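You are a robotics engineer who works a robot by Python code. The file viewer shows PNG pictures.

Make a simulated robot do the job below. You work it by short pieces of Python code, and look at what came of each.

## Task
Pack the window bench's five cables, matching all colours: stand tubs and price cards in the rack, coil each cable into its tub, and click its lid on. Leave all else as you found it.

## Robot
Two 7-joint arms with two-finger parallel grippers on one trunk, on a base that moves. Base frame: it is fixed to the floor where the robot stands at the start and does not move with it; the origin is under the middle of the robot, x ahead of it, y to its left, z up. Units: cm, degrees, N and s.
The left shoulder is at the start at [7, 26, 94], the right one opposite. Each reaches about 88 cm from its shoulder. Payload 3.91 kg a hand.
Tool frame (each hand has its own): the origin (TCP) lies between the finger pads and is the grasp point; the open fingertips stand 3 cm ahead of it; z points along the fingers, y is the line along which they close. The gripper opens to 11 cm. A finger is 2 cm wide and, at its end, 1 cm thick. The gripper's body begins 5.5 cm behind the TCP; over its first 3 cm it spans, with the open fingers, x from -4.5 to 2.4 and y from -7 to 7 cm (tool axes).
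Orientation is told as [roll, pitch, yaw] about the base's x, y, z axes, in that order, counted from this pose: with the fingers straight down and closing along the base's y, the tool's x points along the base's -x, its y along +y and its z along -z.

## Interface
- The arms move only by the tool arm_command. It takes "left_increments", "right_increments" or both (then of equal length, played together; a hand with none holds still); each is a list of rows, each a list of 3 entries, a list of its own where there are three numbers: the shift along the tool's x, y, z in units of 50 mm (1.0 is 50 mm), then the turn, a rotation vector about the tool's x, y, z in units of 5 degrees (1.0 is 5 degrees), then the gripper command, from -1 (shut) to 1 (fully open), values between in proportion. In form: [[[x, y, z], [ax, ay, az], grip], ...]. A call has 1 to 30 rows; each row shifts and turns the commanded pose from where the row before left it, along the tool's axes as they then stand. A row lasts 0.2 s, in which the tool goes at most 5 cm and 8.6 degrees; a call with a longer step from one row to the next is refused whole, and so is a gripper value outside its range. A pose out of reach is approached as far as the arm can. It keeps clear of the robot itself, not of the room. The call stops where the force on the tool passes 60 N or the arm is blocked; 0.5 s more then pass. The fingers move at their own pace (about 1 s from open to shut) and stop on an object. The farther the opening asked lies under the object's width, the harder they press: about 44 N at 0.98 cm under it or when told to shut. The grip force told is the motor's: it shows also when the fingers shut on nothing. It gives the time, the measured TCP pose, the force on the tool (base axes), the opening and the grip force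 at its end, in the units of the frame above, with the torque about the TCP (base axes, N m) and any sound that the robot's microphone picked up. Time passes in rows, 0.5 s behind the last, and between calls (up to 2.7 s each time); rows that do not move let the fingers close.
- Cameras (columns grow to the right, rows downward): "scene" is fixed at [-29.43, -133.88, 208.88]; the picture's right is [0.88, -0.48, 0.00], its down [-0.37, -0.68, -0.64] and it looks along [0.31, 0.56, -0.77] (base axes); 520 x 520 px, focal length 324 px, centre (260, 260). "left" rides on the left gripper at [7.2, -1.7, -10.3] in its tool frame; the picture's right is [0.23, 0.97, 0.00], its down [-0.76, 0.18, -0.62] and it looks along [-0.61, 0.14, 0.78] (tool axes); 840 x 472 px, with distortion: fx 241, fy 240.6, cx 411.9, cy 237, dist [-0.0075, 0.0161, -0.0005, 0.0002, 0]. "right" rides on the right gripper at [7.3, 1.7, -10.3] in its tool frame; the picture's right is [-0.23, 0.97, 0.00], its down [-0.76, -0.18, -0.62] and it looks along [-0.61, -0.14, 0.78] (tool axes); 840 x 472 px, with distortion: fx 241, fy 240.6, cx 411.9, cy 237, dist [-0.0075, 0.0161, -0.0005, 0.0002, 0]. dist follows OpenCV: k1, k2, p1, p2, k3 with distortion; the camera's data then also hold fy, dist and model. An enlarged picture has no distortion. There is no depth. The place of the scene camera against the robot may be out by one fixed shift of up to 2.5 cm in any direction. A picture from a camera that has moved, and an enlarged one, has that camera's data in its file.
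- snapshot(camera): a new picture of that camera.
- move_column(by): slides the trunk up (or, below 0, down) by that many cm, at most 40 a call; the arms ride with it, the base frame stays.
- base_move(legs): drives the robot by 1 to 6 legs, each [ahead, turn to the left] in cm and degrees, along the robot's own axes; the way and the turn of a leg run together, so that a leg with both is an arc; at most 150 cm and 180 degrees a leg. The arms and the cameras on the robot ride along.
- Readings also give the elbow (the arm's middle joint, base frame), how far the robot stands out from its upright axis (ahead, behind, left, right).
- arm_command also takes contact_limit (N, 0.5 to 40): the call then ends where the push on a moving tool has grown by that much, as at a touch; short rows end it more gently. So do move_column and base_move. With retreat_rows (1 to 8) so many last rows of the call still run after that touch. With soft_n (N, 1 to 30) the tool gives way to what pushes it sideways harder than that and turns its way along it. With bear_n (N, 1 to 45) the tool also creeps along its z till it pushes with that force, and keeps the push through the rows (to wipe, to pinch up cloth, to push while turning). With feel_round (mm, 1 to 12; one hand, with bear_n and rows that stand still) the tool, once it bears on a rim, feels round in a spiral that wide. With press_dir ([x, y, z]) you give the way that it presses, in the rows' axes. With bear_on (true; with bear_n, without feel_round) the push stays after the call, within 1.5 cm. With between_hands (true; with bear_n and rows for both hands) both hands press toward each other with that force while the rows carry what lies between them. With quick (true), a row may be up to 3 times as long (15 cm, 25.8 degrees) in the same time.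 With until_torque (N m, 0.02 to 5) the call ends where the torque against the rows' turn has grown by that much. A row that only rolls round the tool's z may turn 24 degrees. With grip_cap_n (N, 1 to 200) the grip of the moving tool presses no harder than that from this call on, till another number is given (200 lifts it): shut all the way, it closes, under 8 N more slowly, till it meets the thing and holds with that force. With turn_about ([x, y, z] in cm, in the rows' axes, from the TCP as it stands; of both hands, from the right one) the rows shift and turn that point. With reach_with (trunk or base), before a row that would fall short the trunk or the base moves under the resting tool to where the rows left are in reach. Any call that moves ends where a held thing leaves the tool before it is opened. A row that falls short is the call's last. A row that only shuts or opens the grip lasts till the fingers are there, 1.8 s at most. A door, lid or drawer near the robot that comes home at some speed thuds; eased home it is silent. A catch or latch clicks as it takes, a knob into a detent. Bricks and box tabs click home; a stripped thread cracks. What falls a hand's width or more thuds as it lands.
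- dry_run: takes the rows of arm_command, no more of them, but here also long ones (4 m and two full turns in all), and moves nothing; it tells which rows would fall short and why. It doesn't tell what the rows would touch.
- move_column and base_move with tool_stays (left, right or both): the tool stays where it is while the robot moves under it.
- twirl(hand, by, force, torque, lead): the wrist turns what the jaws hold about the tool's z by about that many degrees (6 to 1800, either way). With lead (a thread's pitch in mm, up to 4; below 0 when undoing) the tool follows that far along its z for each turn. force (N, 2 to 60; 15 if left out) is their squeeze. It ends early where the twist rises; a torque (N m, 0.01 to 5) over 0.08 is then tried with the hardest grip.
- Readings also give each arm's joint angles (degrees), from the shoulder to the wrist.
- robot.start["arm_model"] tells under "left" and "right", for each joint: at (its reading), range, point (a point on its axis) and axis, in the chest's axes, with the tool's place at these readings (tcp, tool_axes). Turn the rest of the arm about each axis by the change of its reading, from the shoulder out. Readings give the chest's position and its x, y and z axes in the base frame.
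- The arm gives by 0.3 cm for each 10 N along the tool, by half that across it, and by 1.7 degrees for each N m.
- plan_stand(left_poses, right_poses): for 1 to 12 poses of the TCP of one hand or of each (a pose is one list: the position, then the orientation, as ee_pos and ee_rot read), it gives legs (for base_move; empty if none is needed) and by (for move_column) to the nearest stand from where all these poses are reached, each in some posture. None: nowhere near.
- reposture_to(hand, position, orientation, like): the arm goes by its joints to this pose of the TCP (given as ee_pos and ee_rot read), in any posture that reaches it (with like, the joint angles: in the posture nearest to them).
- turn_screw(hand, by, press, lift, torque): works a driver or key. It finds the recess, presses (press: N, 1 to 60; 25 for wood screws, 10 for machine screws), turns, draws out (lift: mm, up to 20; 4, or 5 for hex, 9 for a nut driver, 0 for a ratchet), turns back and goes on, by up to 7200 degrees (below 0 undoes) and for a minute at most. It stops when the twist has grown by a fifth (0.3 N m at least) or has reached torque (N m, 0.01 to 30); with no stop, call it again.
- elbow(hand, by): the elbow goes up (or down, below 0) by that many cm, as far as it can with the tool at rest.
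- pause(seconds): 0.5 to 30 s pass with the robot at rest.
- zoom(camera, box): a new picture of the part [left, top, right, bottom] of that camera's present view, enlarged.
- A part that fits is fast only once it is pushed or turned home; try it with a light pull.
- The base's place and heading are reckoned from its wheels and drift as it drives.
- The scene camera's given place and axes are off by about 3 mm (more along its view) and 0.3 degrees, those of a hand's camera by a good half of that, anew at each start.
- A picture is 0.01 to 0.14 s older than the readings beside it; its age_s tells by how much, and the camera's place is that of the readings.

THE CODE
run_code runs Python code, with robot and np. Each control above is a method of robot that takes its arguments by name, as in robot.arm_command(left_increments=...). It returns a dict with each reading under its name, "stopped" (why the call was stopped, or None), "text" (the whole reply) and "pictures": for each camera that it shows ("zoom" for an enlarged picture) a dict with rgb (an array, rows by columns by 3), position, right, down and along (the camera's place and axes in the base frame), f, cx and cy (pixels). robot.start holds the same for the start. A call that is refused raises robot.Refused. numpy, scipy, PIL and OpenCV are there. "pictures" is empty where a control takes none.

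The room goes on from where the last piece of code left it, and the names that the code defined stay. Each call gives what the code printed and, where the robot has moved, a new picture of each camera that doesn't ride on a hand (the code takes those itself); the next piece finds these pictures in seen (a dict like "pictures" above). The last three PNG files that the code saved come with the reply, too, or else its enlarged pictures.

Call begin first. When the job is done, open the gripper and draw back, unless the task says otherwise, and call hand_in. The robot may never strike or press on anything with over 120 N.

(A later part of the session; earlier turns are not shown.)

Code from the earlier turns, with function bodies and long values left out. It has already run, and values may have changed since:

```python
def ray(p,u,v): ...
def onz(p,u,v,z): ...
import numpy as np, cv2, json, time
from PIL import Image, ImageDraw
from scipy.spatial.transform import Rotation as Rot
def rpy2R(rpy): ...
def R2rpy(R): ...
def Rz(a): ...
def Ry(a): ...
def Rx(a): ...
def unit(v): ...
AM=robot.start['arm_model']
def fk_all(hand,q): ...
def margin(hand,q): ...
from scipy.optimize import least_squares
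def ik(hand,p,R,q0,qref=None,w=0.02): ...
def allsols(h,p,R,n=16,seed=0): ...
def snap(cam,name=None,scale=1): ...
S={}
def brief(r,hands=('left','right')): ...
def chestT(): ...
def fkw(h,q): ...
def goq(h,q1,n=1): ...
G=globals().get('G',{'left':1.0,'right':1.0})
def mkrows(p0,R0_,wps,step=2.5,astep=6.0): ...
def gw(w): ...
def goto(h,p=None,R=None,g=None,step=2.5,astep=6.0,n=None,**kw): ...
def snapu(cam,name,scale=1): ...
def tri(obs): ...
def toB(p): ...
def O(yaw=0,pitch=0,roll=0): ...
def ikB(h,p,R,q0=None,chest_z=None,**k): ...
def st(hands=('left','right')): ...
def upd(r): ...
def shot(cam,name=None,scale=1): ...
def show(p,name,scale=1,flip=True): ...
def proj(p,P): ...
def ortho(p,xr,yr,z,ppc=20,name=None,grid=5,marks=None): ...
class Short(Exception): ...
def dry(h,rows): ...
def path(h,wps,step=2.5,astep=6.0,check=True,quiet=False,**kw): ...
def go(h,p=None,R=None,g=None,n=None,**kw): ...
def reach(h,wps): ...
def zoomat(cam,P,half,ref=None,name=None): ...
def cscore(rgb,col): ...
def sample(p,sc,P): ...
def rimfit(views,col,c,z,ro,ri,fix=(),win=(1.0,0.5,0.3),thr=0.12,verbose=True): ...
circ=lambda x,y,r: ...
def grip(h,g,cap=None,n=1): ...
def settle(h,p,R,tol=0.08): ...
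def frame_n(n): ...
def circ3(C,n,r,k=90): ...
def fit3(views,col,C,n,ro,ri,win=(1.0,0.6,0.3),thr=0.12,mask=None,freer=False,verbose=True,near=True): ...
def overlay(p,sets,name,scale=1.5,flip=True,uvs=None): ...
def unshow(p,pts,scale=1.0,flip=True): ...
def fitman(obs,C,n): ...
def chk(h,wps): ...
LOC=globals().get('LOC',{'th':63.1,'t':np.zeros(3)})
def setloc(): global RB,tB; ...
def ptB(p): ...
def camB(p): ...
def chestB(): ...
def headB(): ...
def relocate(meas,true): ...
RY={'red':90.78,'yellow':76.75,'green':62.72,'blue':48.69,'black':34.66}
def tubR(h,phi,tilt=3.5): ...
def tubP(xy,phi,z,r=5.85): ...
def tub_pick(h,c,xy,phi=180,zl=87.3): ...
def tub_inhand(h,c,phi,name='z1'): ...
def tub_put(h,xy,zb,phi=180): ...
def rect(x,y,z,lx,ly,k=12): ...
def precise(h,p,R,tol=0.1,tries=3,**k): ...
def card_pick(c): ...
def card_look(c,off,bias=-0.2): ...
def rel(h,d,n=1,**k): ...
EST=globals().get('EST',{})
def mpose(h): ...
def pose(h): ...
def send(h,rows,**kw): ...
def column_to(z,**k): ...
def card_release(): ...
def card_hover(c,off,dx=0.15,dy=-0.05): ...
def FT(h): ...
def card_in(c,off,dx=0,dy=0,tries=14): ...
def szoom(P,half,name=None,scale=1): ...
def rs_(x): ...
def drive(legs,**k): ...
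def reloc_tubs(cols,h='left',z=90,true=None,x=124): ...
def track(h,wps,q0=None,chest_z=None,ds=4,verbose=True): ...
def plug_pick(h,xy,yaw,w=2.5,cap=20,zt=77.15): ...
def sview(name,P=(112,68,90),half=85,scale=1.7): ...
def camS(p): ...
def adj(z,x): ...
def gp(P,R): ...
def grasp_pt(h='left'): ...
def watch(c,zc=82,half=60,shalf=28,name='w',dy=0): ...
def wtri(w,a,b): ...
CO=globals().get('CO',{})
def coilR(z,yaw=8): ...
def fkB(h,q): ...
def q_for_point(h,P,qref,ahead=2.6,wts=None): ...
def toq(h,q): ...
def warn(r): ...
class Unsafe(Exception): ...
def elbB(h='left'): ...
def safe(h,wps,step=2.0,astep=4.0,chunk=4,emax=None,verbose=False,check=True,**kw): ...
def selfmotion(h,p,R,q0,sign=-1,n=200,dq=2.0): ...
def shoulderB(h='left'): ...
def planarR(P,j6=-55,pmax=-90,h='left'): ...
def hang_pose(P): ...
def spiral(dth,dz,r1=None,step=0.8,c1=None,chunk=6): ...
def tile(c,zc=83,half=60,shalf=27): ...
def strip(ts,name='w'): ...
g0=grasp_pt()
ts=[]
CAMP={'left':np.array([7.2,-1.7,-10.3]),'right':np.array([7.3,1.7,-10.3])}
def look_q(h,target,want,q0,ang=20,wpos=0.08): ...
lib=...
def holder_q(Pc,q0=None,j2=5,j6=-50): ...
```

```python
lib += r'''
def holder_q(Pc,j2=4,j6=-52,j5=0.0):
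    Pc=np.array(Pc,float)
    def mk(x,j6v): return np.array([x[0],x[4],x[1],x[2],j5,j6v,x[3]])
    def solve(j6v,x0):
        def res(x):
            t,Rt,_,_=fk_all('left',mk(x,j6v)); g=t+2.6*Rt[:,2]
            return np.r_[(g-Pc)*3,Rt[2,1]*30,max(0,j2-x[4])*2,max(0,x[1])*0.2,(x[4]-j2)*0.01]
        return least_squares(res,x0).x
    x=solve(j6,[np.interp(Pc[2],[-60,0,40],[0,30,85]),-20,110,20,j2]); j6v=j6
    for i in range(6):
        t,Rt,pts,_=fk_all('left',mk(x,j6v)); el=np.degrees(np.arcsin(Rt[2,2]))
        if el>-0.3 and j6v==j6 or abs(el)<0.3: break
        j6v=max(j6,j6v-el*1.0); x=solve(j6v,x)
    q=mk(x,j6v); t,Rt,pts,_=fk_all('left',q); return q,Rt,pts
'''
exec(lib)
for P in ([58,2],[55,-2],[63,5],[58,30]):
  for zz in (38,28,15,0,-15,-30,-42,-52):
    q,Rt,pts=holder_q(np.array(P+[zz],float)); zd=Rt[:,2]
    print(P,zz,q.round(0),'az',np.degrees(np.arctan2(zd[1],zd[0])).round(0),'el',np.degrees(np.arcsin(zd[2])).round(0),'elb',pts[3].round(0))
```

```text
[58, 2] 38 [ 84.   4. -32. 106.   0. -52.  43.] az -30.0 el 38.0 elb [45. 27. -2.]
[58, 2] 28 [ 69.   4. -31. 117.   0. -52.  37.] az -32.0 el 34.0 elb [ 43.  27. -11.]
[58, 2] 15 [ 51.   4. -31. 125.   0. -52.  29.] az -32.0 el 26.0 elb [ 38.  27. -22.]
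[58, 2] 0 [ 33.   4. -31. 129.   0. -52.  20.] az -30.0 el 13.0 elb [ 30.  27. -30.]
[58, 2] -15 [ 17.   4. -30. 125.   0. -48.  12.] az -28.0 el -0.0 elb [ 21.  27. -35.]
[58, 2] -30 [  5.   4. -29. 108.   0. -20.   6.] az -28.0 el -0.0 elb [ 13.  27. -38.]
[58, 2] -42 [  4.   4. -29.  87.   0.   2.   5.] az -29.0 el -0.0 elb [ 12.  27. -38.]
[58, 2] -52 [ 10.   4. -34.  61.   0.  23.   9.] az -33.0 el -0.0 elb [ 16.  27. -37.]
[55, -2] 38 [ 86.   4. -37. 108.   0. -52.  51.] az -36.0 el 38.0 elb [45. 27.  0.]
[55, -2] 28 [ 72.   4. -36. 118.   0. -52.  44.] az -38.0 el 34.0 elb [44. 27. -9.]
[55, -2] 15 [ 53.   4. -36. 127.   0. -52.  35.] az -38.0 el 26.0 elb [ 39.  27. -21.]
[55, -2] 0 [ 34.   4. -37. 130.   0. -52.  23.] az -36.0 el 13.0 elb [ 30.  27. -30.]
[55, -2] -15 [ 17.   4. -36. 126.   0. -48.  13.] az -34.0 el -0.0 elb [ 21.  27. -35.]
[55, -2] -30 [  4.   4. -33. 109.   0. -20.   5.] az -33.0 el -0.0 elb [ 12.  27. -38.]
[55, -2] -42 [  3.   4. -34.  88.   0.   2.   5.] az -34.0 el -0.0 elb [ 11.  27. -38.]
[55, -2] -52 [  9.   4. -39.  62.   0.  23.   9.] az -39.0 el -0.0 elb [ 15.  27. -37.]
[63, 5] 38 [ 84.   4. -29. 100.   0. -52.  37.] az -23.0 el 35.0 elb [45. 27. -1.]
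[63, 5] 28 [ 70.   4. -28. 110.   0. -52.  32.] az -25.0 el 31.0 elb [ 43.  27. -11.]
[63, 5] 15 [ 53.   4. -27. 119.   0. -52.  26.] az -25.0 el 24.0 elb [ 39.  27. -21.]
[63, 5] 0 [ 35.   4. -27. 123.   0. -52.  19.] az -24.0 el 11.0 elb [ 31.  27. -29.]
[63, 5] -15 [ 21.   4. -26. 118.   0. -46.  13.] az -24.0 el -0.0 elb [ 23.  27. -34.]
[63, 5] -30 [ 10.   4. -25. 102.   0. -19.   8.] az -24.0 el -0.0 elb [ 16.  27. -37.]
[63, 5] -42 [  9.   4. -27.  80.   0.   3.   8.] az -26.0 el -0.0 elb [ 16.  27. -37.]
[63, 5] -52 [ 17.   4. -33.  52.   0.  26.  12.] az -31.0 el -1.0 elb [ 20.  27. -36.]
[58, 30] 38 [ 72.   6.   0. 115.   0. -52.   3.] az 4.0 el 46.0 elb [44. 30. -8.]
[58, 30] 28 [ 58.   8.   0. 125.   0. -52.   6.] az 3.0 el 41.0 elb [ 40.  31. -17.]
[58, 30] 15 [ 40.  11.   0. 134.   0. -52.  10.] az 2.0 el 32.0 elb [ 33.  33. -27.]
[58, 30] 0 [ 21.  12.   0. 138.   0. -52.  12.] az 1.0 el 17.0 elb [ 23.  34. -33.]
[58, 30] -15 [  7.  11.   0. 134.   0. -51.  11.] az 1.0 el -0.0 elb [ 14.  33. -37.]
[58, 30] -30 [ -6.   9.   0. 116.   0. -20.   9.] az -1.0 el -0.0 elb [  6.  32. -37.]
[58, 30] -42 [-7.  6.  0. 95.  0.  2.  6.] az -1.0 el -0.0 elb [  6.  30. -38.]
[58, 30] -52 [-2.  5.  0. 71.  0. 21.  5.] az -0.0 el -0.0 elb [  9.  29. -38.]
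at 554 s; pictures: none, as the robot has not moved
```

```python
lib += r'''
def c2B(Pc):
    c,Rc=chestB(); return c+Rc@np.array(Pc,float)
def B2c(P):
    c,Rc=chestB(); return Rc.T@(np.array(P,float)-c)
def holder_pose(g):
    c,Rc=chestB(); q,Rt,_=holder_q(B2c(g)); R=Rc@Rt; return gp(g,R),R
def hang_pose(P,k=0.097):
    P=np.array(P,float); _,R=holder_pose(P); x=R[:,0]; tilt=np.degrees(np.arccos(-x[2])); d=x[:2]/max(np.linalg.norm(x[:2]),1e-6)
    return holder_pose(P-np.r_[k*tilt*d,0])
def line(a,b,ds=4):
    a=np.array(a,float); b=np.array(b,float); n=max(1,int(np.ceil(np.linalg.norm(b-a)/ds))); return [a+(b-a)*s for s in np.linspace(0,1,n+1)[1:]]
def stand(x,y,hd,**k):
    bx,by,_=S['robot x, y, heading']; b=ptB([bx,by,0]); d=np.array([x,y])-b[:2]; a=np.degrees(np.arctan2(d[1],d[0])); L=np.linalg.norm(d); h0=headB()
    if L<1.0: legs=[[0,hd-h0]]
    else:
        if abs(a)>90: a=(a+360)%360-180; L=-L
        legs=[[0,a-h0],[L,0],[0,hd-a]]
    legs=[[float(u),float(v)] for u,v in legs if abs(u)>0.5 or abs(v)>0.5]; print(legs)
    return drive(legs,**k)
'''
exec(lib)
hd=headB(); P=c2B([44,-28,0]); P[2]=102
safe('right',[(P,O(hd+15,-55))],step=3,astep=8,chunk=10); st('right')
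g0=grasp_pt(); tgt=c2B([55,0,38]); up_=g0+[0,0,8]
safe('left',[holder_pose(g) for g in line(g0,up_)+line(up_,tgt)],step=1.5,astep=4,chunk=5,verbose=True)
```

```text
right B [ 93.91   6.81 102.06] rpy [ -0.  -54.9  -2.4] F [-0.5 -0.6  0.2] T [ 0.02 -0.02  0.01] w 11.0 gf 0.0 q [-16  21   4 126 -33 -46  36] elb [ 49.   8. 108.]
t 559.4 chest [ 60.3   46.68 142.64] stopped None {}
    [126.6  76.1 176.4] q [ 69  23  12 113  -8 -52   7] elb [111.  74. 133.]
    [125.1  71.6 177.8] q [ 70  20   8 114  -6 -52   6] elb [112.  71. 134.]
    [123.2  65.9 177.8] q [ 70  14   4 117  -3 -52   6] elb [111.  68. 133.]
    [121.2  60.2 177.9] q [ 70   9   0 119   0 -52   5] elb [111.  64. 133.]
    [119.3  54.5 178.1] q [ 71   3  -4 120   0 -52   6] elb [110.  60. 133.]
    [117.4  48.9 178.3] q [ 72   0  -6 119  -4 -52  14] elb [110.  58. 134.]
    [115.4  43.2 178.5] q [ 73  -4  -9 117  -8 -52  22] elb [109.  55. 135.]
    [113.5  37.7 178.7] q [ 74  -9 -11 114 -11 -52  27] elb [108.  53. 135.]
    [111.5  31.9 179. ] q [ 77 -11 -17 109  -9 -53  31] elb [107.  51. 137.]
at 576 s; pictures: scene
```

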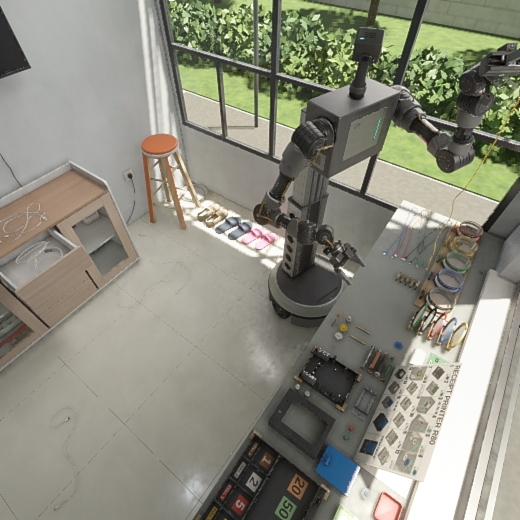

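```python
stand(82.0,48.2,30); st(); print(grasp_pt())
upd(robot.pause(seconds=3))
pr=shot('right','r',1.5); zs=szoom([128,70,90],50,'s1',1.6)
```

```text
[[0.0, 21.151199669226624], [21.709004467833996, 0.0], [0.0, 26.401063584729723]]
base B [82.52 47.97] heading 29.1 stopped None stands out [56.6, 28.4, 32.7, 46.1]
left B [128.43  75.06 178.86] rpy [180.  -50.5 174.8] F [-0.5 -0.1 -0.3] T [-0.01  0.03 -0.01] w 1.4 gf 16.6 q [ 77 -11 -17 109  -9 -53  31] elb [112.  84. 137.]
right B [134.48  45.03 102.08] rpy [ -0.2 -54.8  44.2] F [ 0.3 -0.1 -0.5] T [ 0.04 -0.02 -0.01] w 11.0 gf 0.0 q [-16  20   4 126 -33 -46  35] elb [102.  13. 108.]
t 583.6 chest [ 82.25  48.13 142.48] stopped None {}
[130.43  74.88 180.51]
at 588 s; pictures: scene, r.png, s1.png
```

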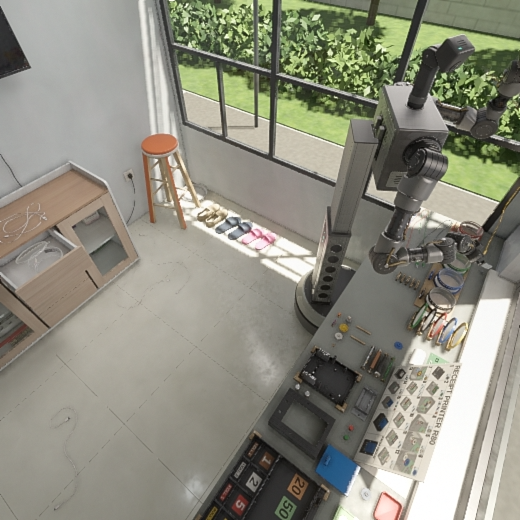

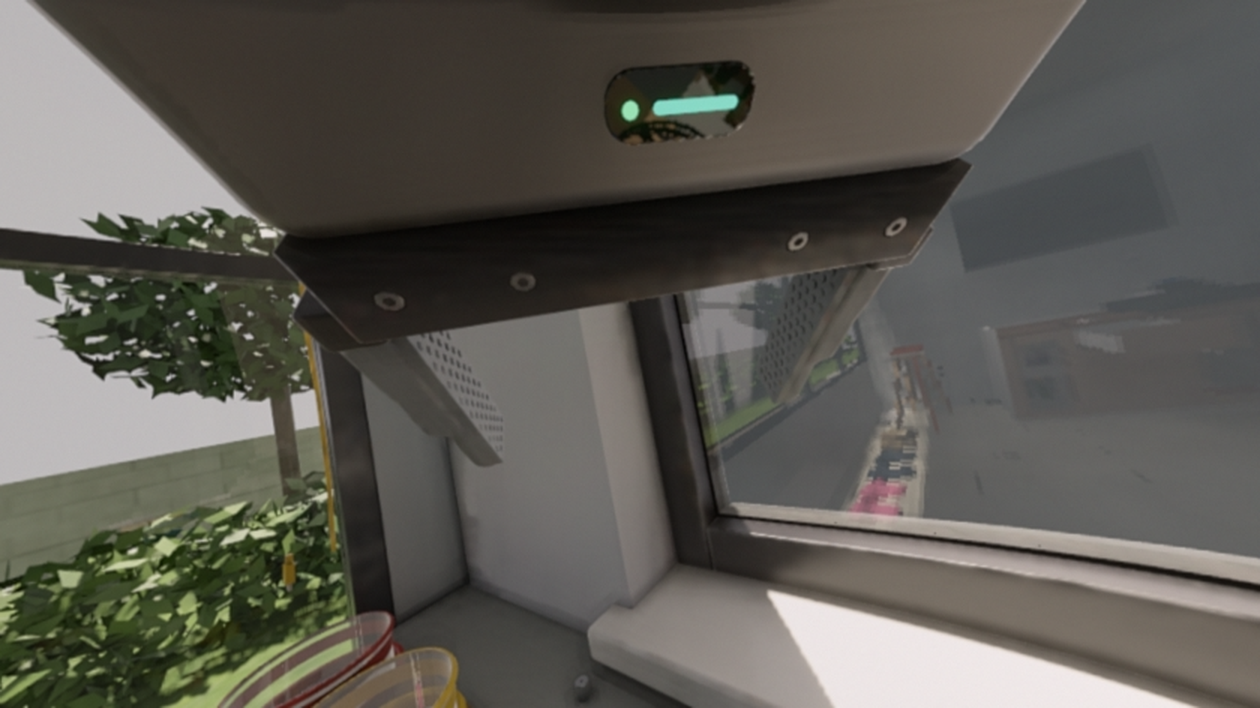

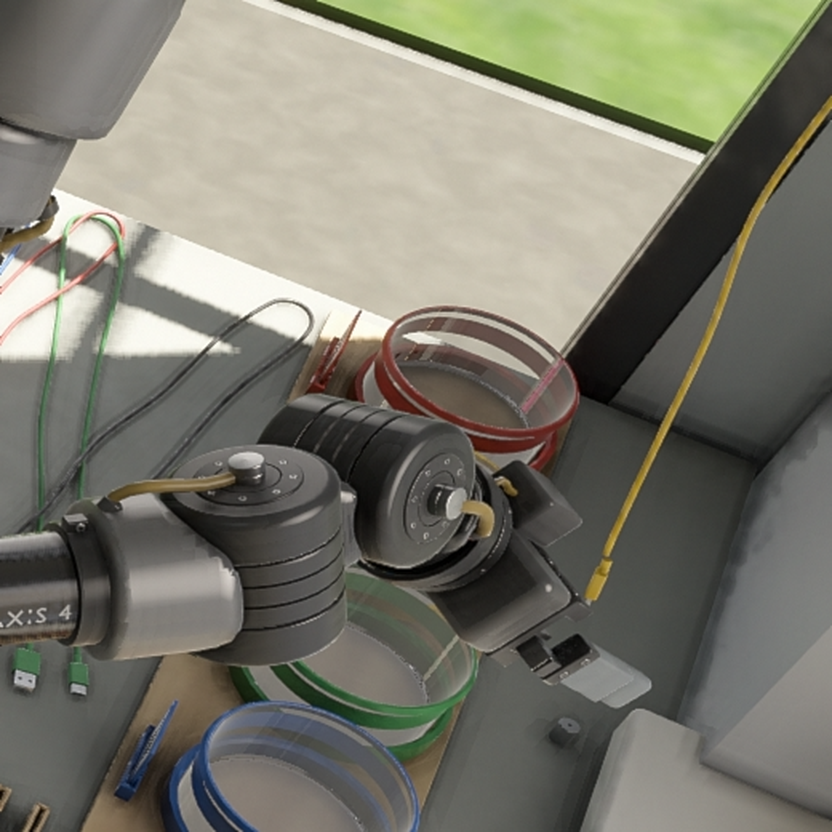

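```python
lib += r'''
def fp(g,R,a=1.8): return np.array(g,float)-a*R[:,2]
def rshot(name=None,P=None,half=200):
    p=shot('right')
    if P is None:
        if name: show(p,name,1.5)
        return p
    return zoomat('right',P,half,p,name)
'''
exec(lib)
RF=O(64,-25)
safe('right',[(fp([129,56,92],RF),O(55,-35)),(fp([128.5,68,88],RF),RF)],step=2.5,astep=6,chunk=8); st('right')
upd(robot.pause(seconds=6))
pr=rshot('r')
my=rimfit([pr],'yellow',(132.0,76.7),80.0,6.02,5.74,fix=('z','ri','ro'),win=(1.5,1.0,0.5,0.3))
mg=rimfit([pr],'green',(132.0,62.6),80.0,6.02,5.74,fix=('z','ri','ro'),win=(1.5,1.0,0.5,0.3))
ortho(pr,(120,144),(54,92),80,24,'o1',grid=2);
```

```text
right B [128.16  67.35  89.57] rpy [  0. -25.  64.] F [-0.  -0.1  1.2] T [-0.01 -0.03  0.05] w 11.0 gf 0.1 q [ 12   3 -25  89 -35 -70  28] elb [111.  33. 106.]
t 594.6 chest [ 82.37  48.28 142.51] stopped None {}
yellow {'x': 132.81, 'y': 75.83, 'z': 80.0, 'ro': 6.02, 'ri': 5.74} n [78] med 0.059
green {'x': 132.53, 'y': 61.88, 'z': 80.0, 'ro': 6.02, 'ri': 5.74} n [43] med 0.028
at 601 s; pictures: scene, r.png, o1.png
```

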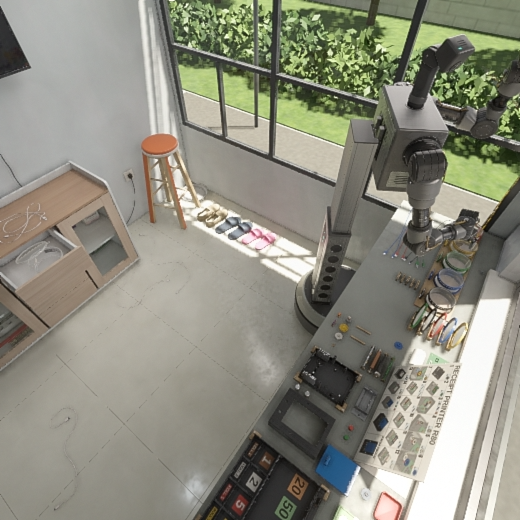

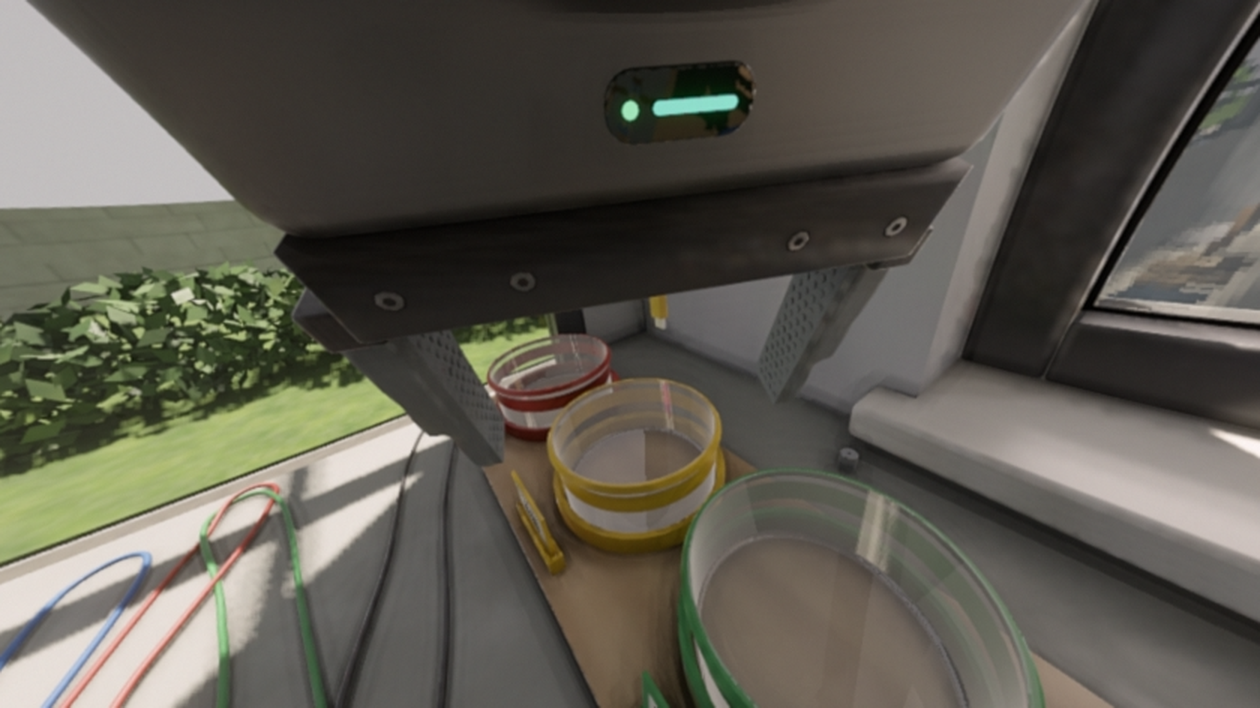

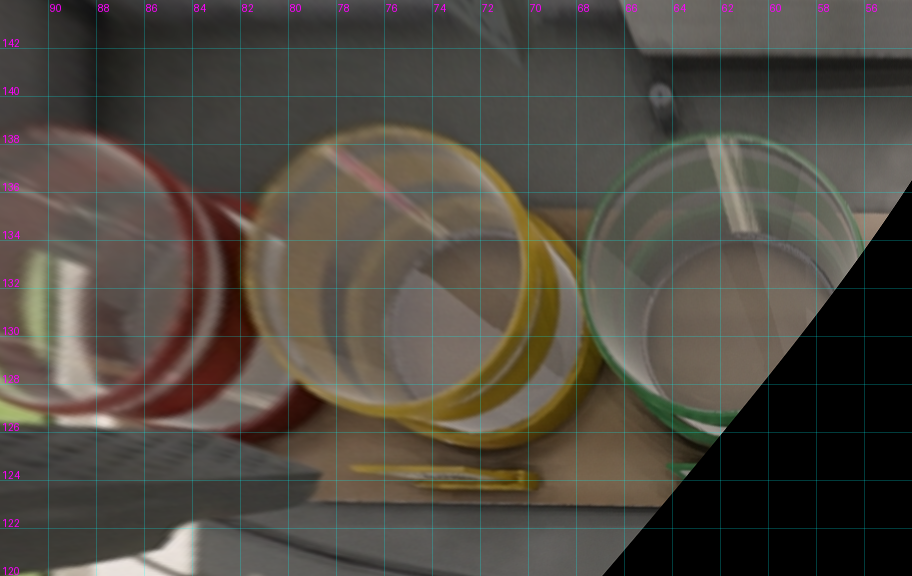

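```python
lib += r'''
def reloc_rot(meas,true):
    """wheel drift is mostly a turn about the base: apply that, then the remaining shift"""
    b=chestB()[0][:2]; a=np.mean(meas,0)[:2]-b; t=np.mean(true,0)[:2]-b
    ang=np.degrees(np.arctan2(a[0]*t[1]-a[1]*t[0],a@t)); Rr=Rz(ang)
    sh=np.r_[np.mean(true,0)[:2],0]-Rr@np.r_[np.mean(meas,0)[:2],0]
    LOC['th']+=ang; LOC['t']=Rr@np.array(LOC['t'])+sh; setloc(); EST.clear(); print('reloc turn',round(ang,2),'shift',(np.mean(true,0)-np.mean(meas,0)).round(2))
'''
exec(lib)
reloc_rot([(my['x'],my['y']),(mg['x'],mg['y'])],[(132.1,76.65),(131.95,62.6)])
g0=grasp_pt(); print(g0)
safe('left',[hang_pose(P) for P in line([133.5,75.5,g0[2]],[134.5,76.7,170.5],2)],step=1.0,chunk=5,emax=88,verbose=True)
upd(robot.pause(seconds=3))
a=rshot('z1',[133,76,82],130)
safe('right',[(fp([133,66,88],RF),RF)],chunk=8)
b=rshot('z2',[133,76,82],130)
```

```text
reloc turn 1.01 shift [-0.65  0.77]
[129.66  75.61 180.6 ]
    [128.6  76.4 174.7] q [ 72 -10 -18 113 -10 -53  31] elb [110.  86. 134.]
    [129.2  76.8 170.7] q [ 66  -9 -19 115 -11 -53  31] elb [109.  86. 131.]
    [129.4  77.  169.1] q [ 64  -8 -20 116 -11 -52  31] elb [108.  86. 129.]
at 609 s; pictures: scene, z1.png, z2.png
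```

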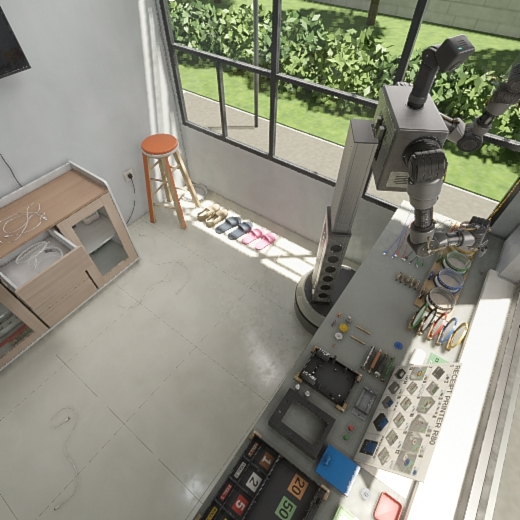

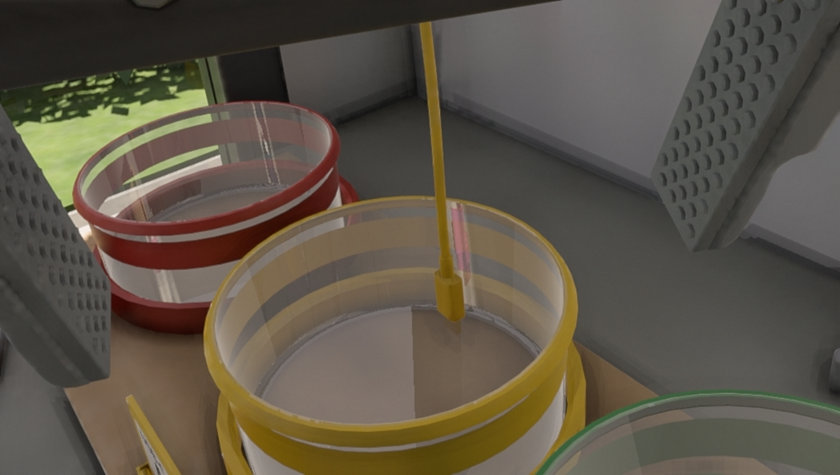

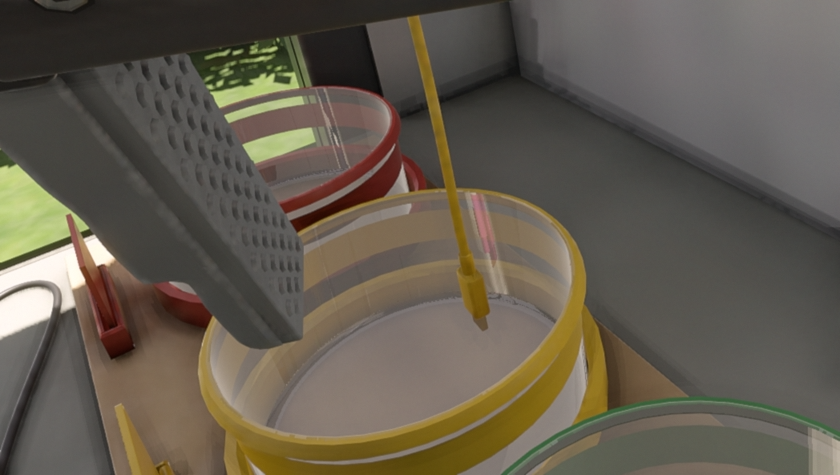

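```python
x,e=tri([(a,*unshow(a,[(458,331)])[0]),(b,*unshow(b,[(482,329)])[0])]); print('tip',x,e)
x2,e=tri([(a,*unshow(a,[(427,24)])[0]),(b,*unshow(b,[(415,18)])[0])]); print('upper',x2,e)
RF=O(64,-42); dF=np.array([np.cos(np.radians(64)),np.sin(np.radians(64)),0])
gpt=np.array([x[0],x[1],86.0])
safe('right',[(fp(gpt-5*dF+[0,0,1],RF),RF,gw(7)),(fp(gpt,RF,1.0),RF,gw(7))],step=1.5,chunk=10)
c=rshot('z1',gpt+[0,0,-3],200); st()
```

```text
tip [134.65  76.56  76.74] [0.04, 0.04]
upper [134.85  77.    88.4 ] [0.06, 0.06]
left B [129.38  77.01 169.08] rpy [-179.9  -56.4  176.1] F [ 0.  -0.1  0. ] T [-0.    0.04 -0.04] w 1.4 gf 16.8 q [ 64  -8 -20 116 -11 -52  31] elb [108.  87. 129.]
right B [134.35  75.99  86.77] rpy [ -0.  -41.9  64.1] F [-0.4 -0.2 -1.1] T [ 0.    0.01 -0.06] w 7.0 gf 0.0 q [ 21   1 -32  66 -14 -39  14] elb [115.  39. 108.]
t 611.7 chest [ 82.03  47.9  142.52] stopped None {}
at 612 s; pictures: scene, z1.png
```

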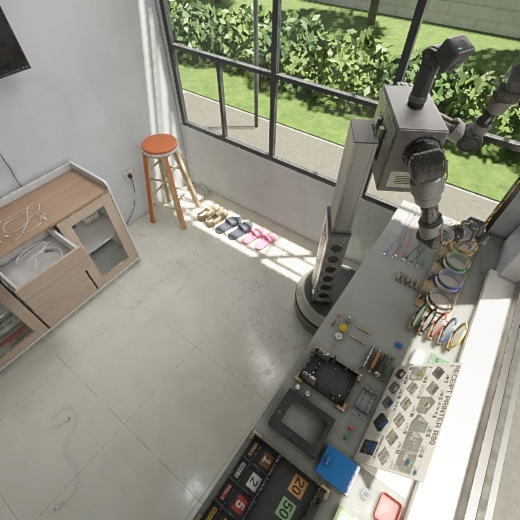

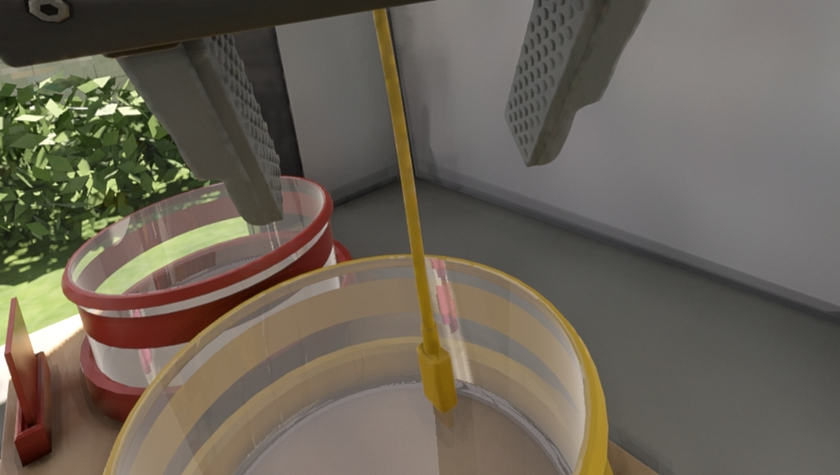

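```python
lib += r'''
def both(wl,wr,gr,chunk=6,emax=88.5,step=4.5):
    """equal-length pose lists for the left and right hand, one row each"""
    for i in range(0,len(wl),chunk):
        rows={}; start={}
        for h,w,g in (('left',wl,G['left']),('right',wr,gr)):
            p,R=pose(h); start[h]=(p,R); rows[h]=mkrows(p,R,[(P,R1,g) for P,R1 in w[i:i+chunk]],4.9,8.5)
        assert len(rows['left'])==len(rows['right'])
        t=robot.dry_run(left_increments=rows['left'],right_increments=rows['right'])['text']
        if 'fall short' in t: raise Short(t)
        r=upd(robot.arm_command(left_increments=rows['left'],right_increments=rows['right'])); G['right']=gr
        for h,w in (('left',wl),('right',wr)):
            pm,Rm=mpose(h); p,R=w[min(i+chunk,len(w))-1]
            if r['stopped'] or np.linalg.norm(pm-p)>0.6: EST.pop(h,None)
            else: EST[h]=(p+0.3*(pm-p),R@Rot.from_rotvec(0.3*Rot.from_matrix(R.T@Rm).as_rotvec()).as_matrix(),3)
        if warn(r) or r['stopped'] or 'out of reach' in r['text']: raise Unsafe(r['text'])
        if elbB()[1]>emax: raise Unsafe('elbow %s'%elbB())
FD=globals().get('FD',{})
def pol(c,r,th,z): return np.array([c[0]+r*np.cos(np.radians(th)),c[1]+r*np.sin(np.radians(th)),z])
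def stroke(dth,z1,r1=3.0,dzl=None,top=None):
    """right hand carries the gripped strand round and down; the left hand follows down"""
    c=FD['c']; RF=FD['R']; p,_=pose('right'); g0=p+FD['a']*RF[:,2]
    r0=np.hypot(*(g0[:2]-c)); th0=np.degrees(np.arctan2(g0[1]-c[1],g0[0]-c[0])); dz=g0[2]-z1
    dzl=dz if dzl is None else dzl
    n=int(np.ceil(max(np.hypot(dz,np.radians(dth)*r1),dzl)/0.9)); wl=[]; wr=[]; T0=np.array(FD['top'],float)
    T1=np.r_[pol(c,FD.get('rtop',2.0),th0+dth,0)[:2] if top is None else top,T0[2]-dzl]
    for s in np.linspace(0,1,n+1)[1:]:
        wr.append((fp(pol(c,r0+(r1-r0)*s,th0+dth*s,g0[2]-dz*s),RF,FD['a']),RF)); wl.append(hang_pose(T0+(T1-T0)*s))
    both(wl,wr,-1,chunk=8); FD['top']=T1; FD['th']=th0+dth
    print('stroke to th',round(FD['th']%360),'top',T1.round(1),'qL',np.round(S['left_joint angles']).astype(int),'elb',elbB().round(0),'F',FT('right')[0].round(1))
def tubview(name=None,half=215,dz=0):
    return rshot(name,np.r_[FD['c'],79.5+dz],half)
def sheet(ps,name='w',cols=2,sc=0.9):
    W,H=int(840*sc),int(475*sc); rows=(len(ps)+cols-1)//cols; I=Image.new('RGB',(W*cols,H*rows))
    for i,p in enumerate(ps): I.paste(Image.fromarray(p['rgb'][::-1,::-1].copy()).resize((W,H),Image.LANCZOS),(W*(i%cols),H*(i//cols)))
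    I.save(name+'.png')
'''
exec(lib)
FD.update(c=np.array([132.1,76.65]),R=RF,a=1.0,top=np.array([134.5,76.7,170.5]))
grip('right',-1,cap=12,n=3); print('w',S['right_gripper_width'],S['right_finger_force']); v=[tubview()]
stroke(-15,84.4,r1=3.3); v.append(tubview())
stroke(85,81.5,r1=3.0); v.append(tubview())
grip('right',gw(2.5),n=2); v.append(tubview())
sheet(v)
```

```text
w 0.27 13.8
stroke to th 343 top [134.   76.1 168.9] qL [ 62  -8 -20 119 -12 -53  32] elb [108.  86. 127.] F [ 0.4 -0.8  0. ]
stroke to th 68 top [132.8  78.5 166. ] qL [ 57  -6 -20 122 -10 -52  29] elb [106.  87. 125.] F [ 0.2  0.1 -0.1]
at 622 s; pictures: scene, w.png
```

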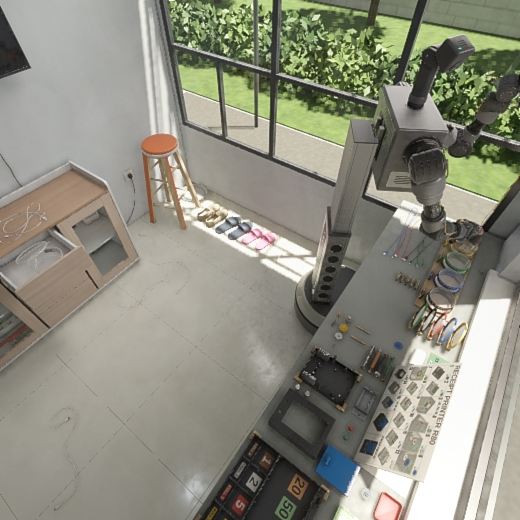

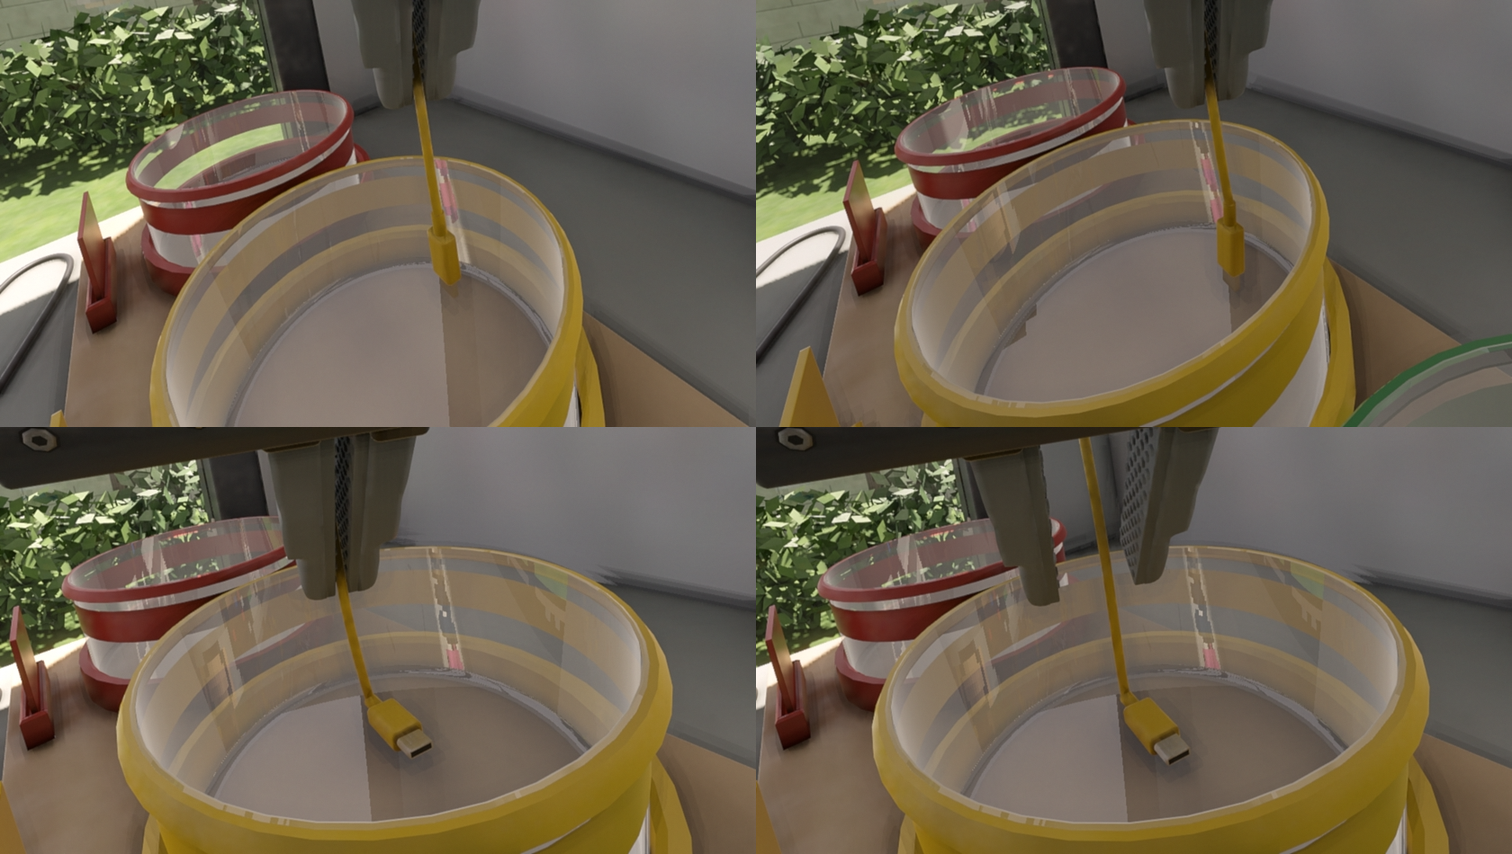

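```python
lib += r'''
def fgrip_pt():
    p,_=pose('right'); return p+FD['a']*FD['R'][:,2]
def rise(z,d=(0,0),w=4.0):
    RF=FD['R']; g=fgrip_pt()
    if G['right']<gw(2.0): grip('right',gw(2.2),n=1)
    safe('right',[(fp([g[0],g[1],min(z,g[2]+2)],RF,FD['a']),RF,gw(2.2)),(fp([g[0]+d[0],g[1]+d[1],z],RF,FD['a']),RF,gw(w))],step=2,chunk=12)
def regrip():
    grip('right',-1,cap=12,n=2); w=S['right_gripper_width']; print('w',w); return w>0.12
'''
exec(lib)
rise(88.5); v=[tubview(dz=2)]
ok=regrip(); v.append(tubview(dz=2))
if ok:
    stroke(85,81.5); v.append(tubview())
    grip('right',gw(2.2),n=2); v.append(tubview())
sheet(v)
```

```text
w 0.2
stroke to th 153 top [130.3  77.6 159. ] qL [ 47  -3 -22 131 -10 -52  28] elb [102.  86. 119.] F [ 0.  -0.7  0. ]
at 632 s; pictures: scene, w.png
```

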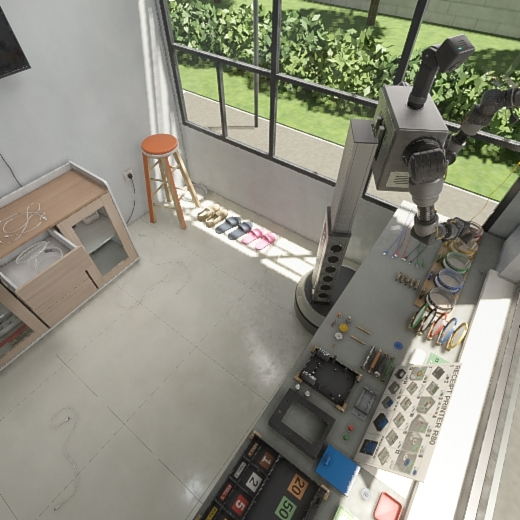

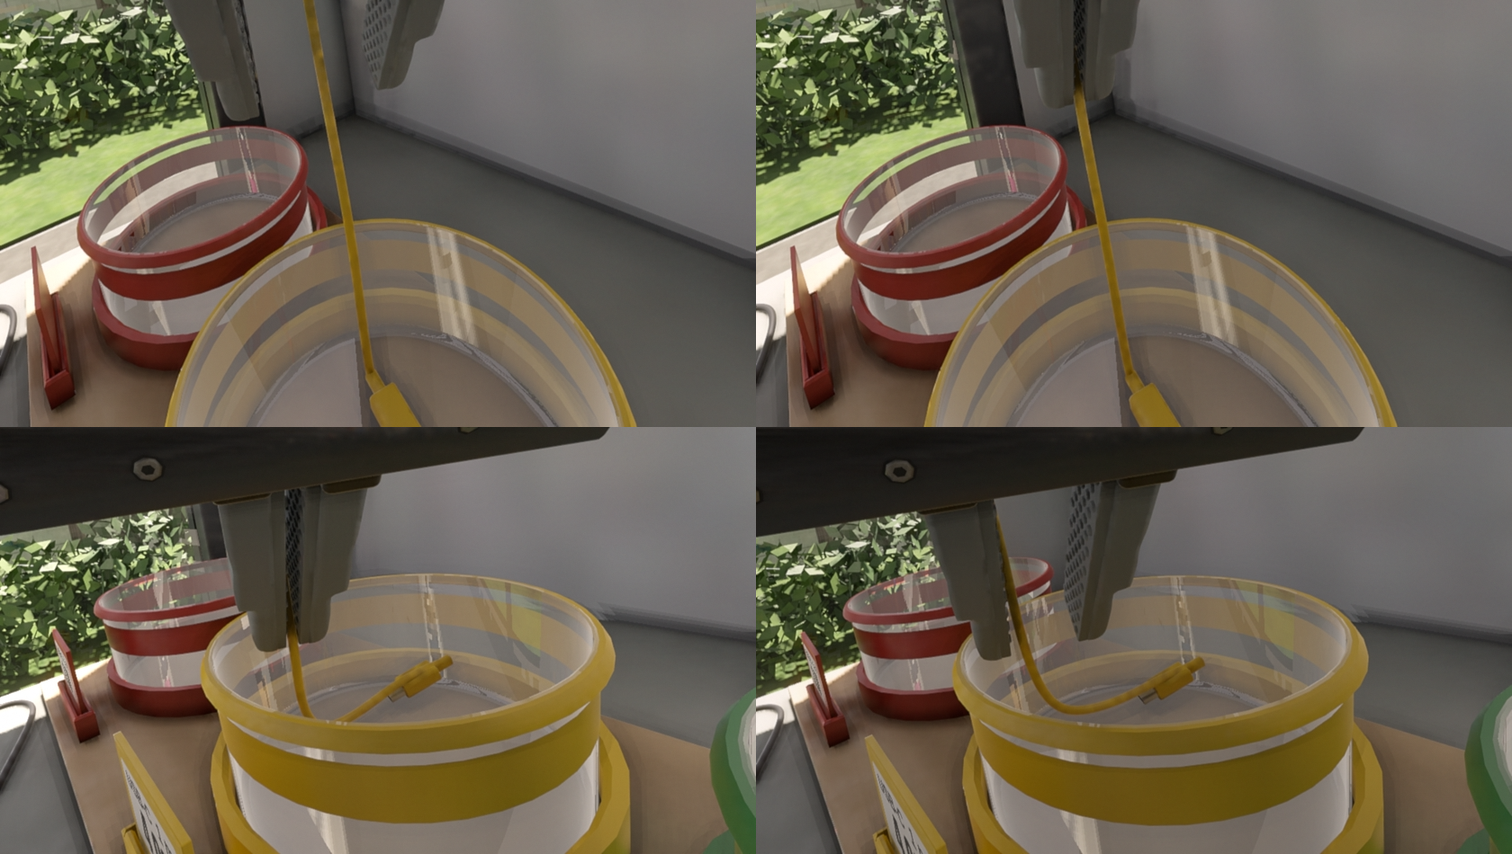

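```python
rise(88.5,w=2.2); v=[tubview(dz=1,half=260)]
ok=regrip()
if ok:
    stroke(80,81.5); v.append(tubview(half=260))
    rise(88.5,w=2.2); v.append(tubview(dz=1,half=260))
    ok=regrip(); v.append(tubview(dz=1,half=260))
sheet(v)
```

```text
w 0.3
stroke to th 235 top [131.   75.  151.9] qL [ 39  -3 -26 132 -11 -52  26] elb [ 99.  84. 115.] F [-1.  -0.6 -0.1]
w 0.3
at 646 s; pictures: scene, w.png
```

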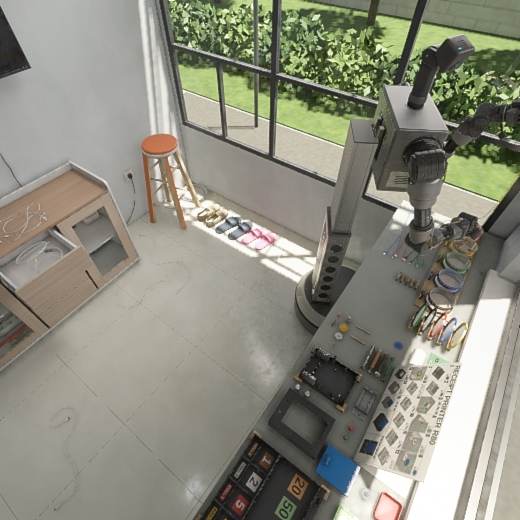

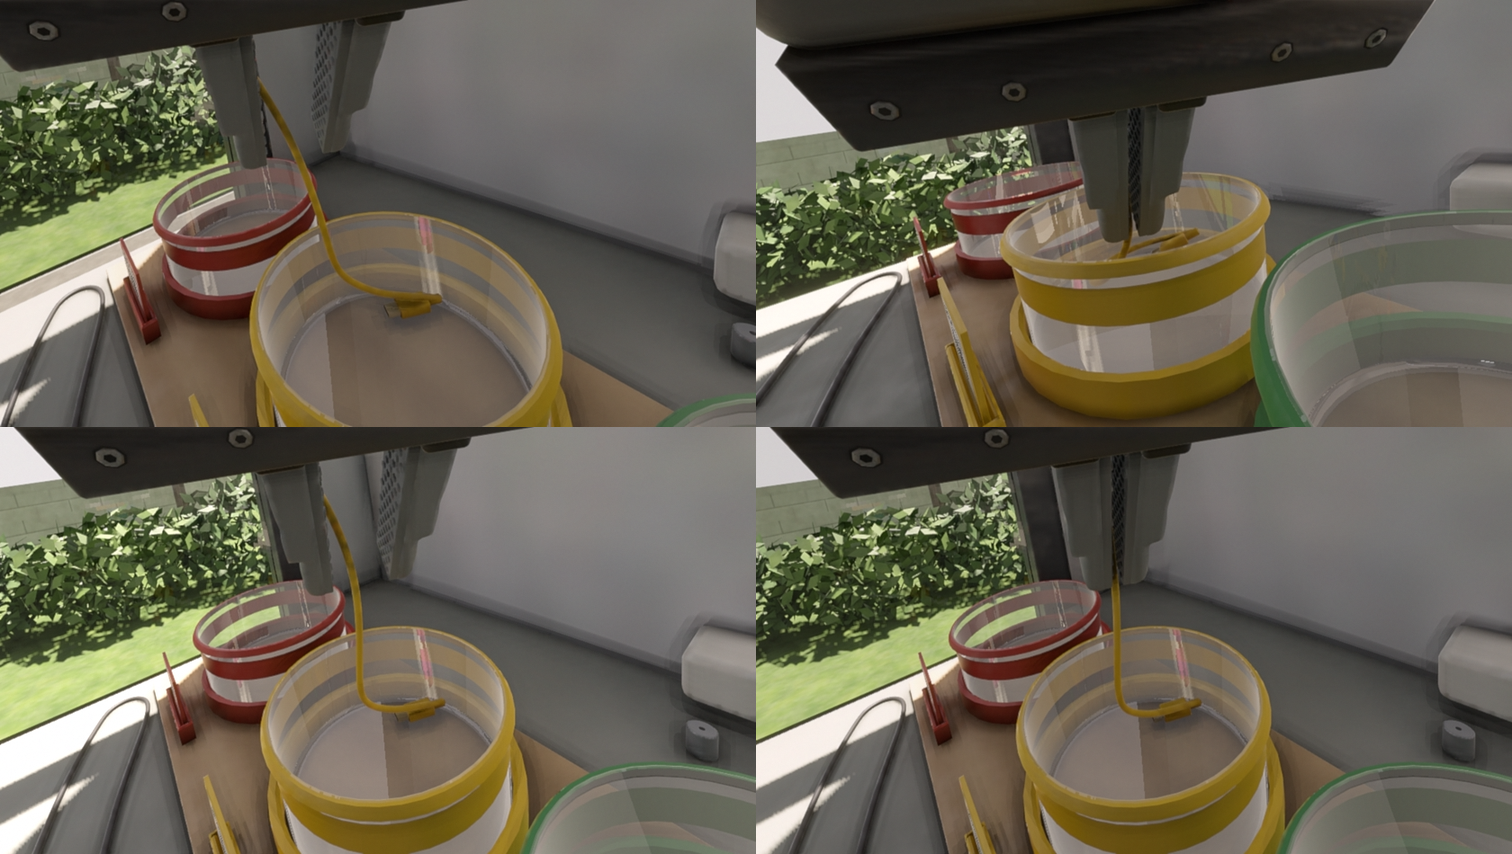

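```python
zs=szoom([128,72,115],75,'s1',1.8); st(); print(FD)
```

```text
left B [126.45  75.47 150.87] rpy [-179.8  -66.6  174.3] F [-0.   0.4 -0.7] T [ 0.04  0.   -0.01] w 1.4 gf 17.6 q [ 39  -3 -26 132 -11 -52  26] elb [ 99.  85. 115.]
right B [130.2   73.72  89.23] rpy [ -0.1 -41.9  64. ] F [-0.   0.6 -0.2] T [-0.01  0.   -0.01] w 0.3 gf 13.2 q [ 14   3 -33  81 -13 -48  15] elb [111.  35. 106.]
t 646.1 chest [ 82.04  47.92 142.53] stopped None {}
{'c': array([132.1 ,  76.65]), 'R': array([[-0.33, -0.9 ,  0.29],
       [-0.67,  0.44,  0.6 ],
       [-0.67,  0.  , -0.74]]), 'a': 1.0, 'top': array([130.95,  75.01, 151.9 ]), 'th': np.float64(234.91486305251348)}
at 646 s; pictures: s1.png
```

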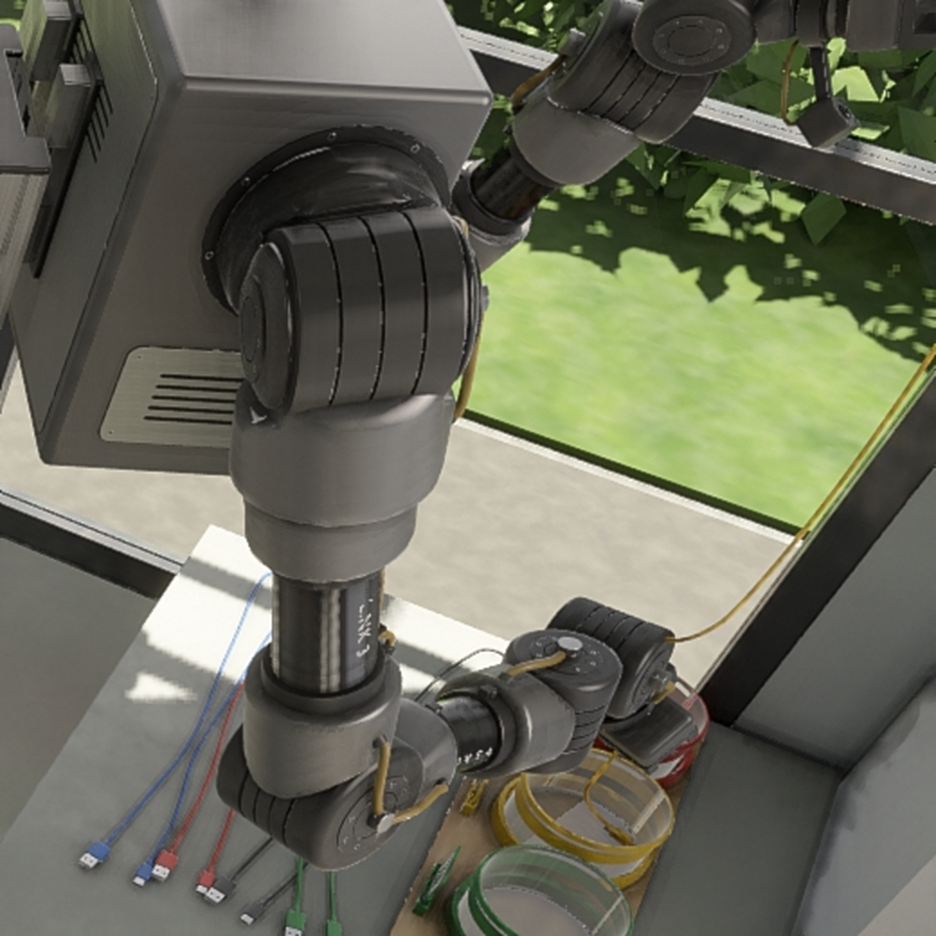

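```python
lib += r'''
def top_to(T,step=1.0):
    T=np.array(T,float); safe('left',[hang_pose(P) for P in line(FD['top'],T,2)],step=step,chunk=6,emax=88.5); FD['top']=T
'''
exec(lib)
grip('right',gw(5),n=2)
top_to([131.0,77.5,160.5]); v=[tubview(dz=1,half=260)]
g=fgrip_pt(); 
safe('right',[(fp([130.5,77,89],RF,1.0),RF,gw(9))],step=2,chunk=12); v.append(tubview(dz=1,half=260))
safe('right',[(fp([130.5,77,103],RF,1.0),RF,gw(9))],step=2,chunk=12); v.append(rshot(None,[131,77,93],330))
sheet(v); zs=szoom([130,74,105],55,'s1',1.5)
```

```text
at 655 s; pictures: scene, w.png, s1.png
```

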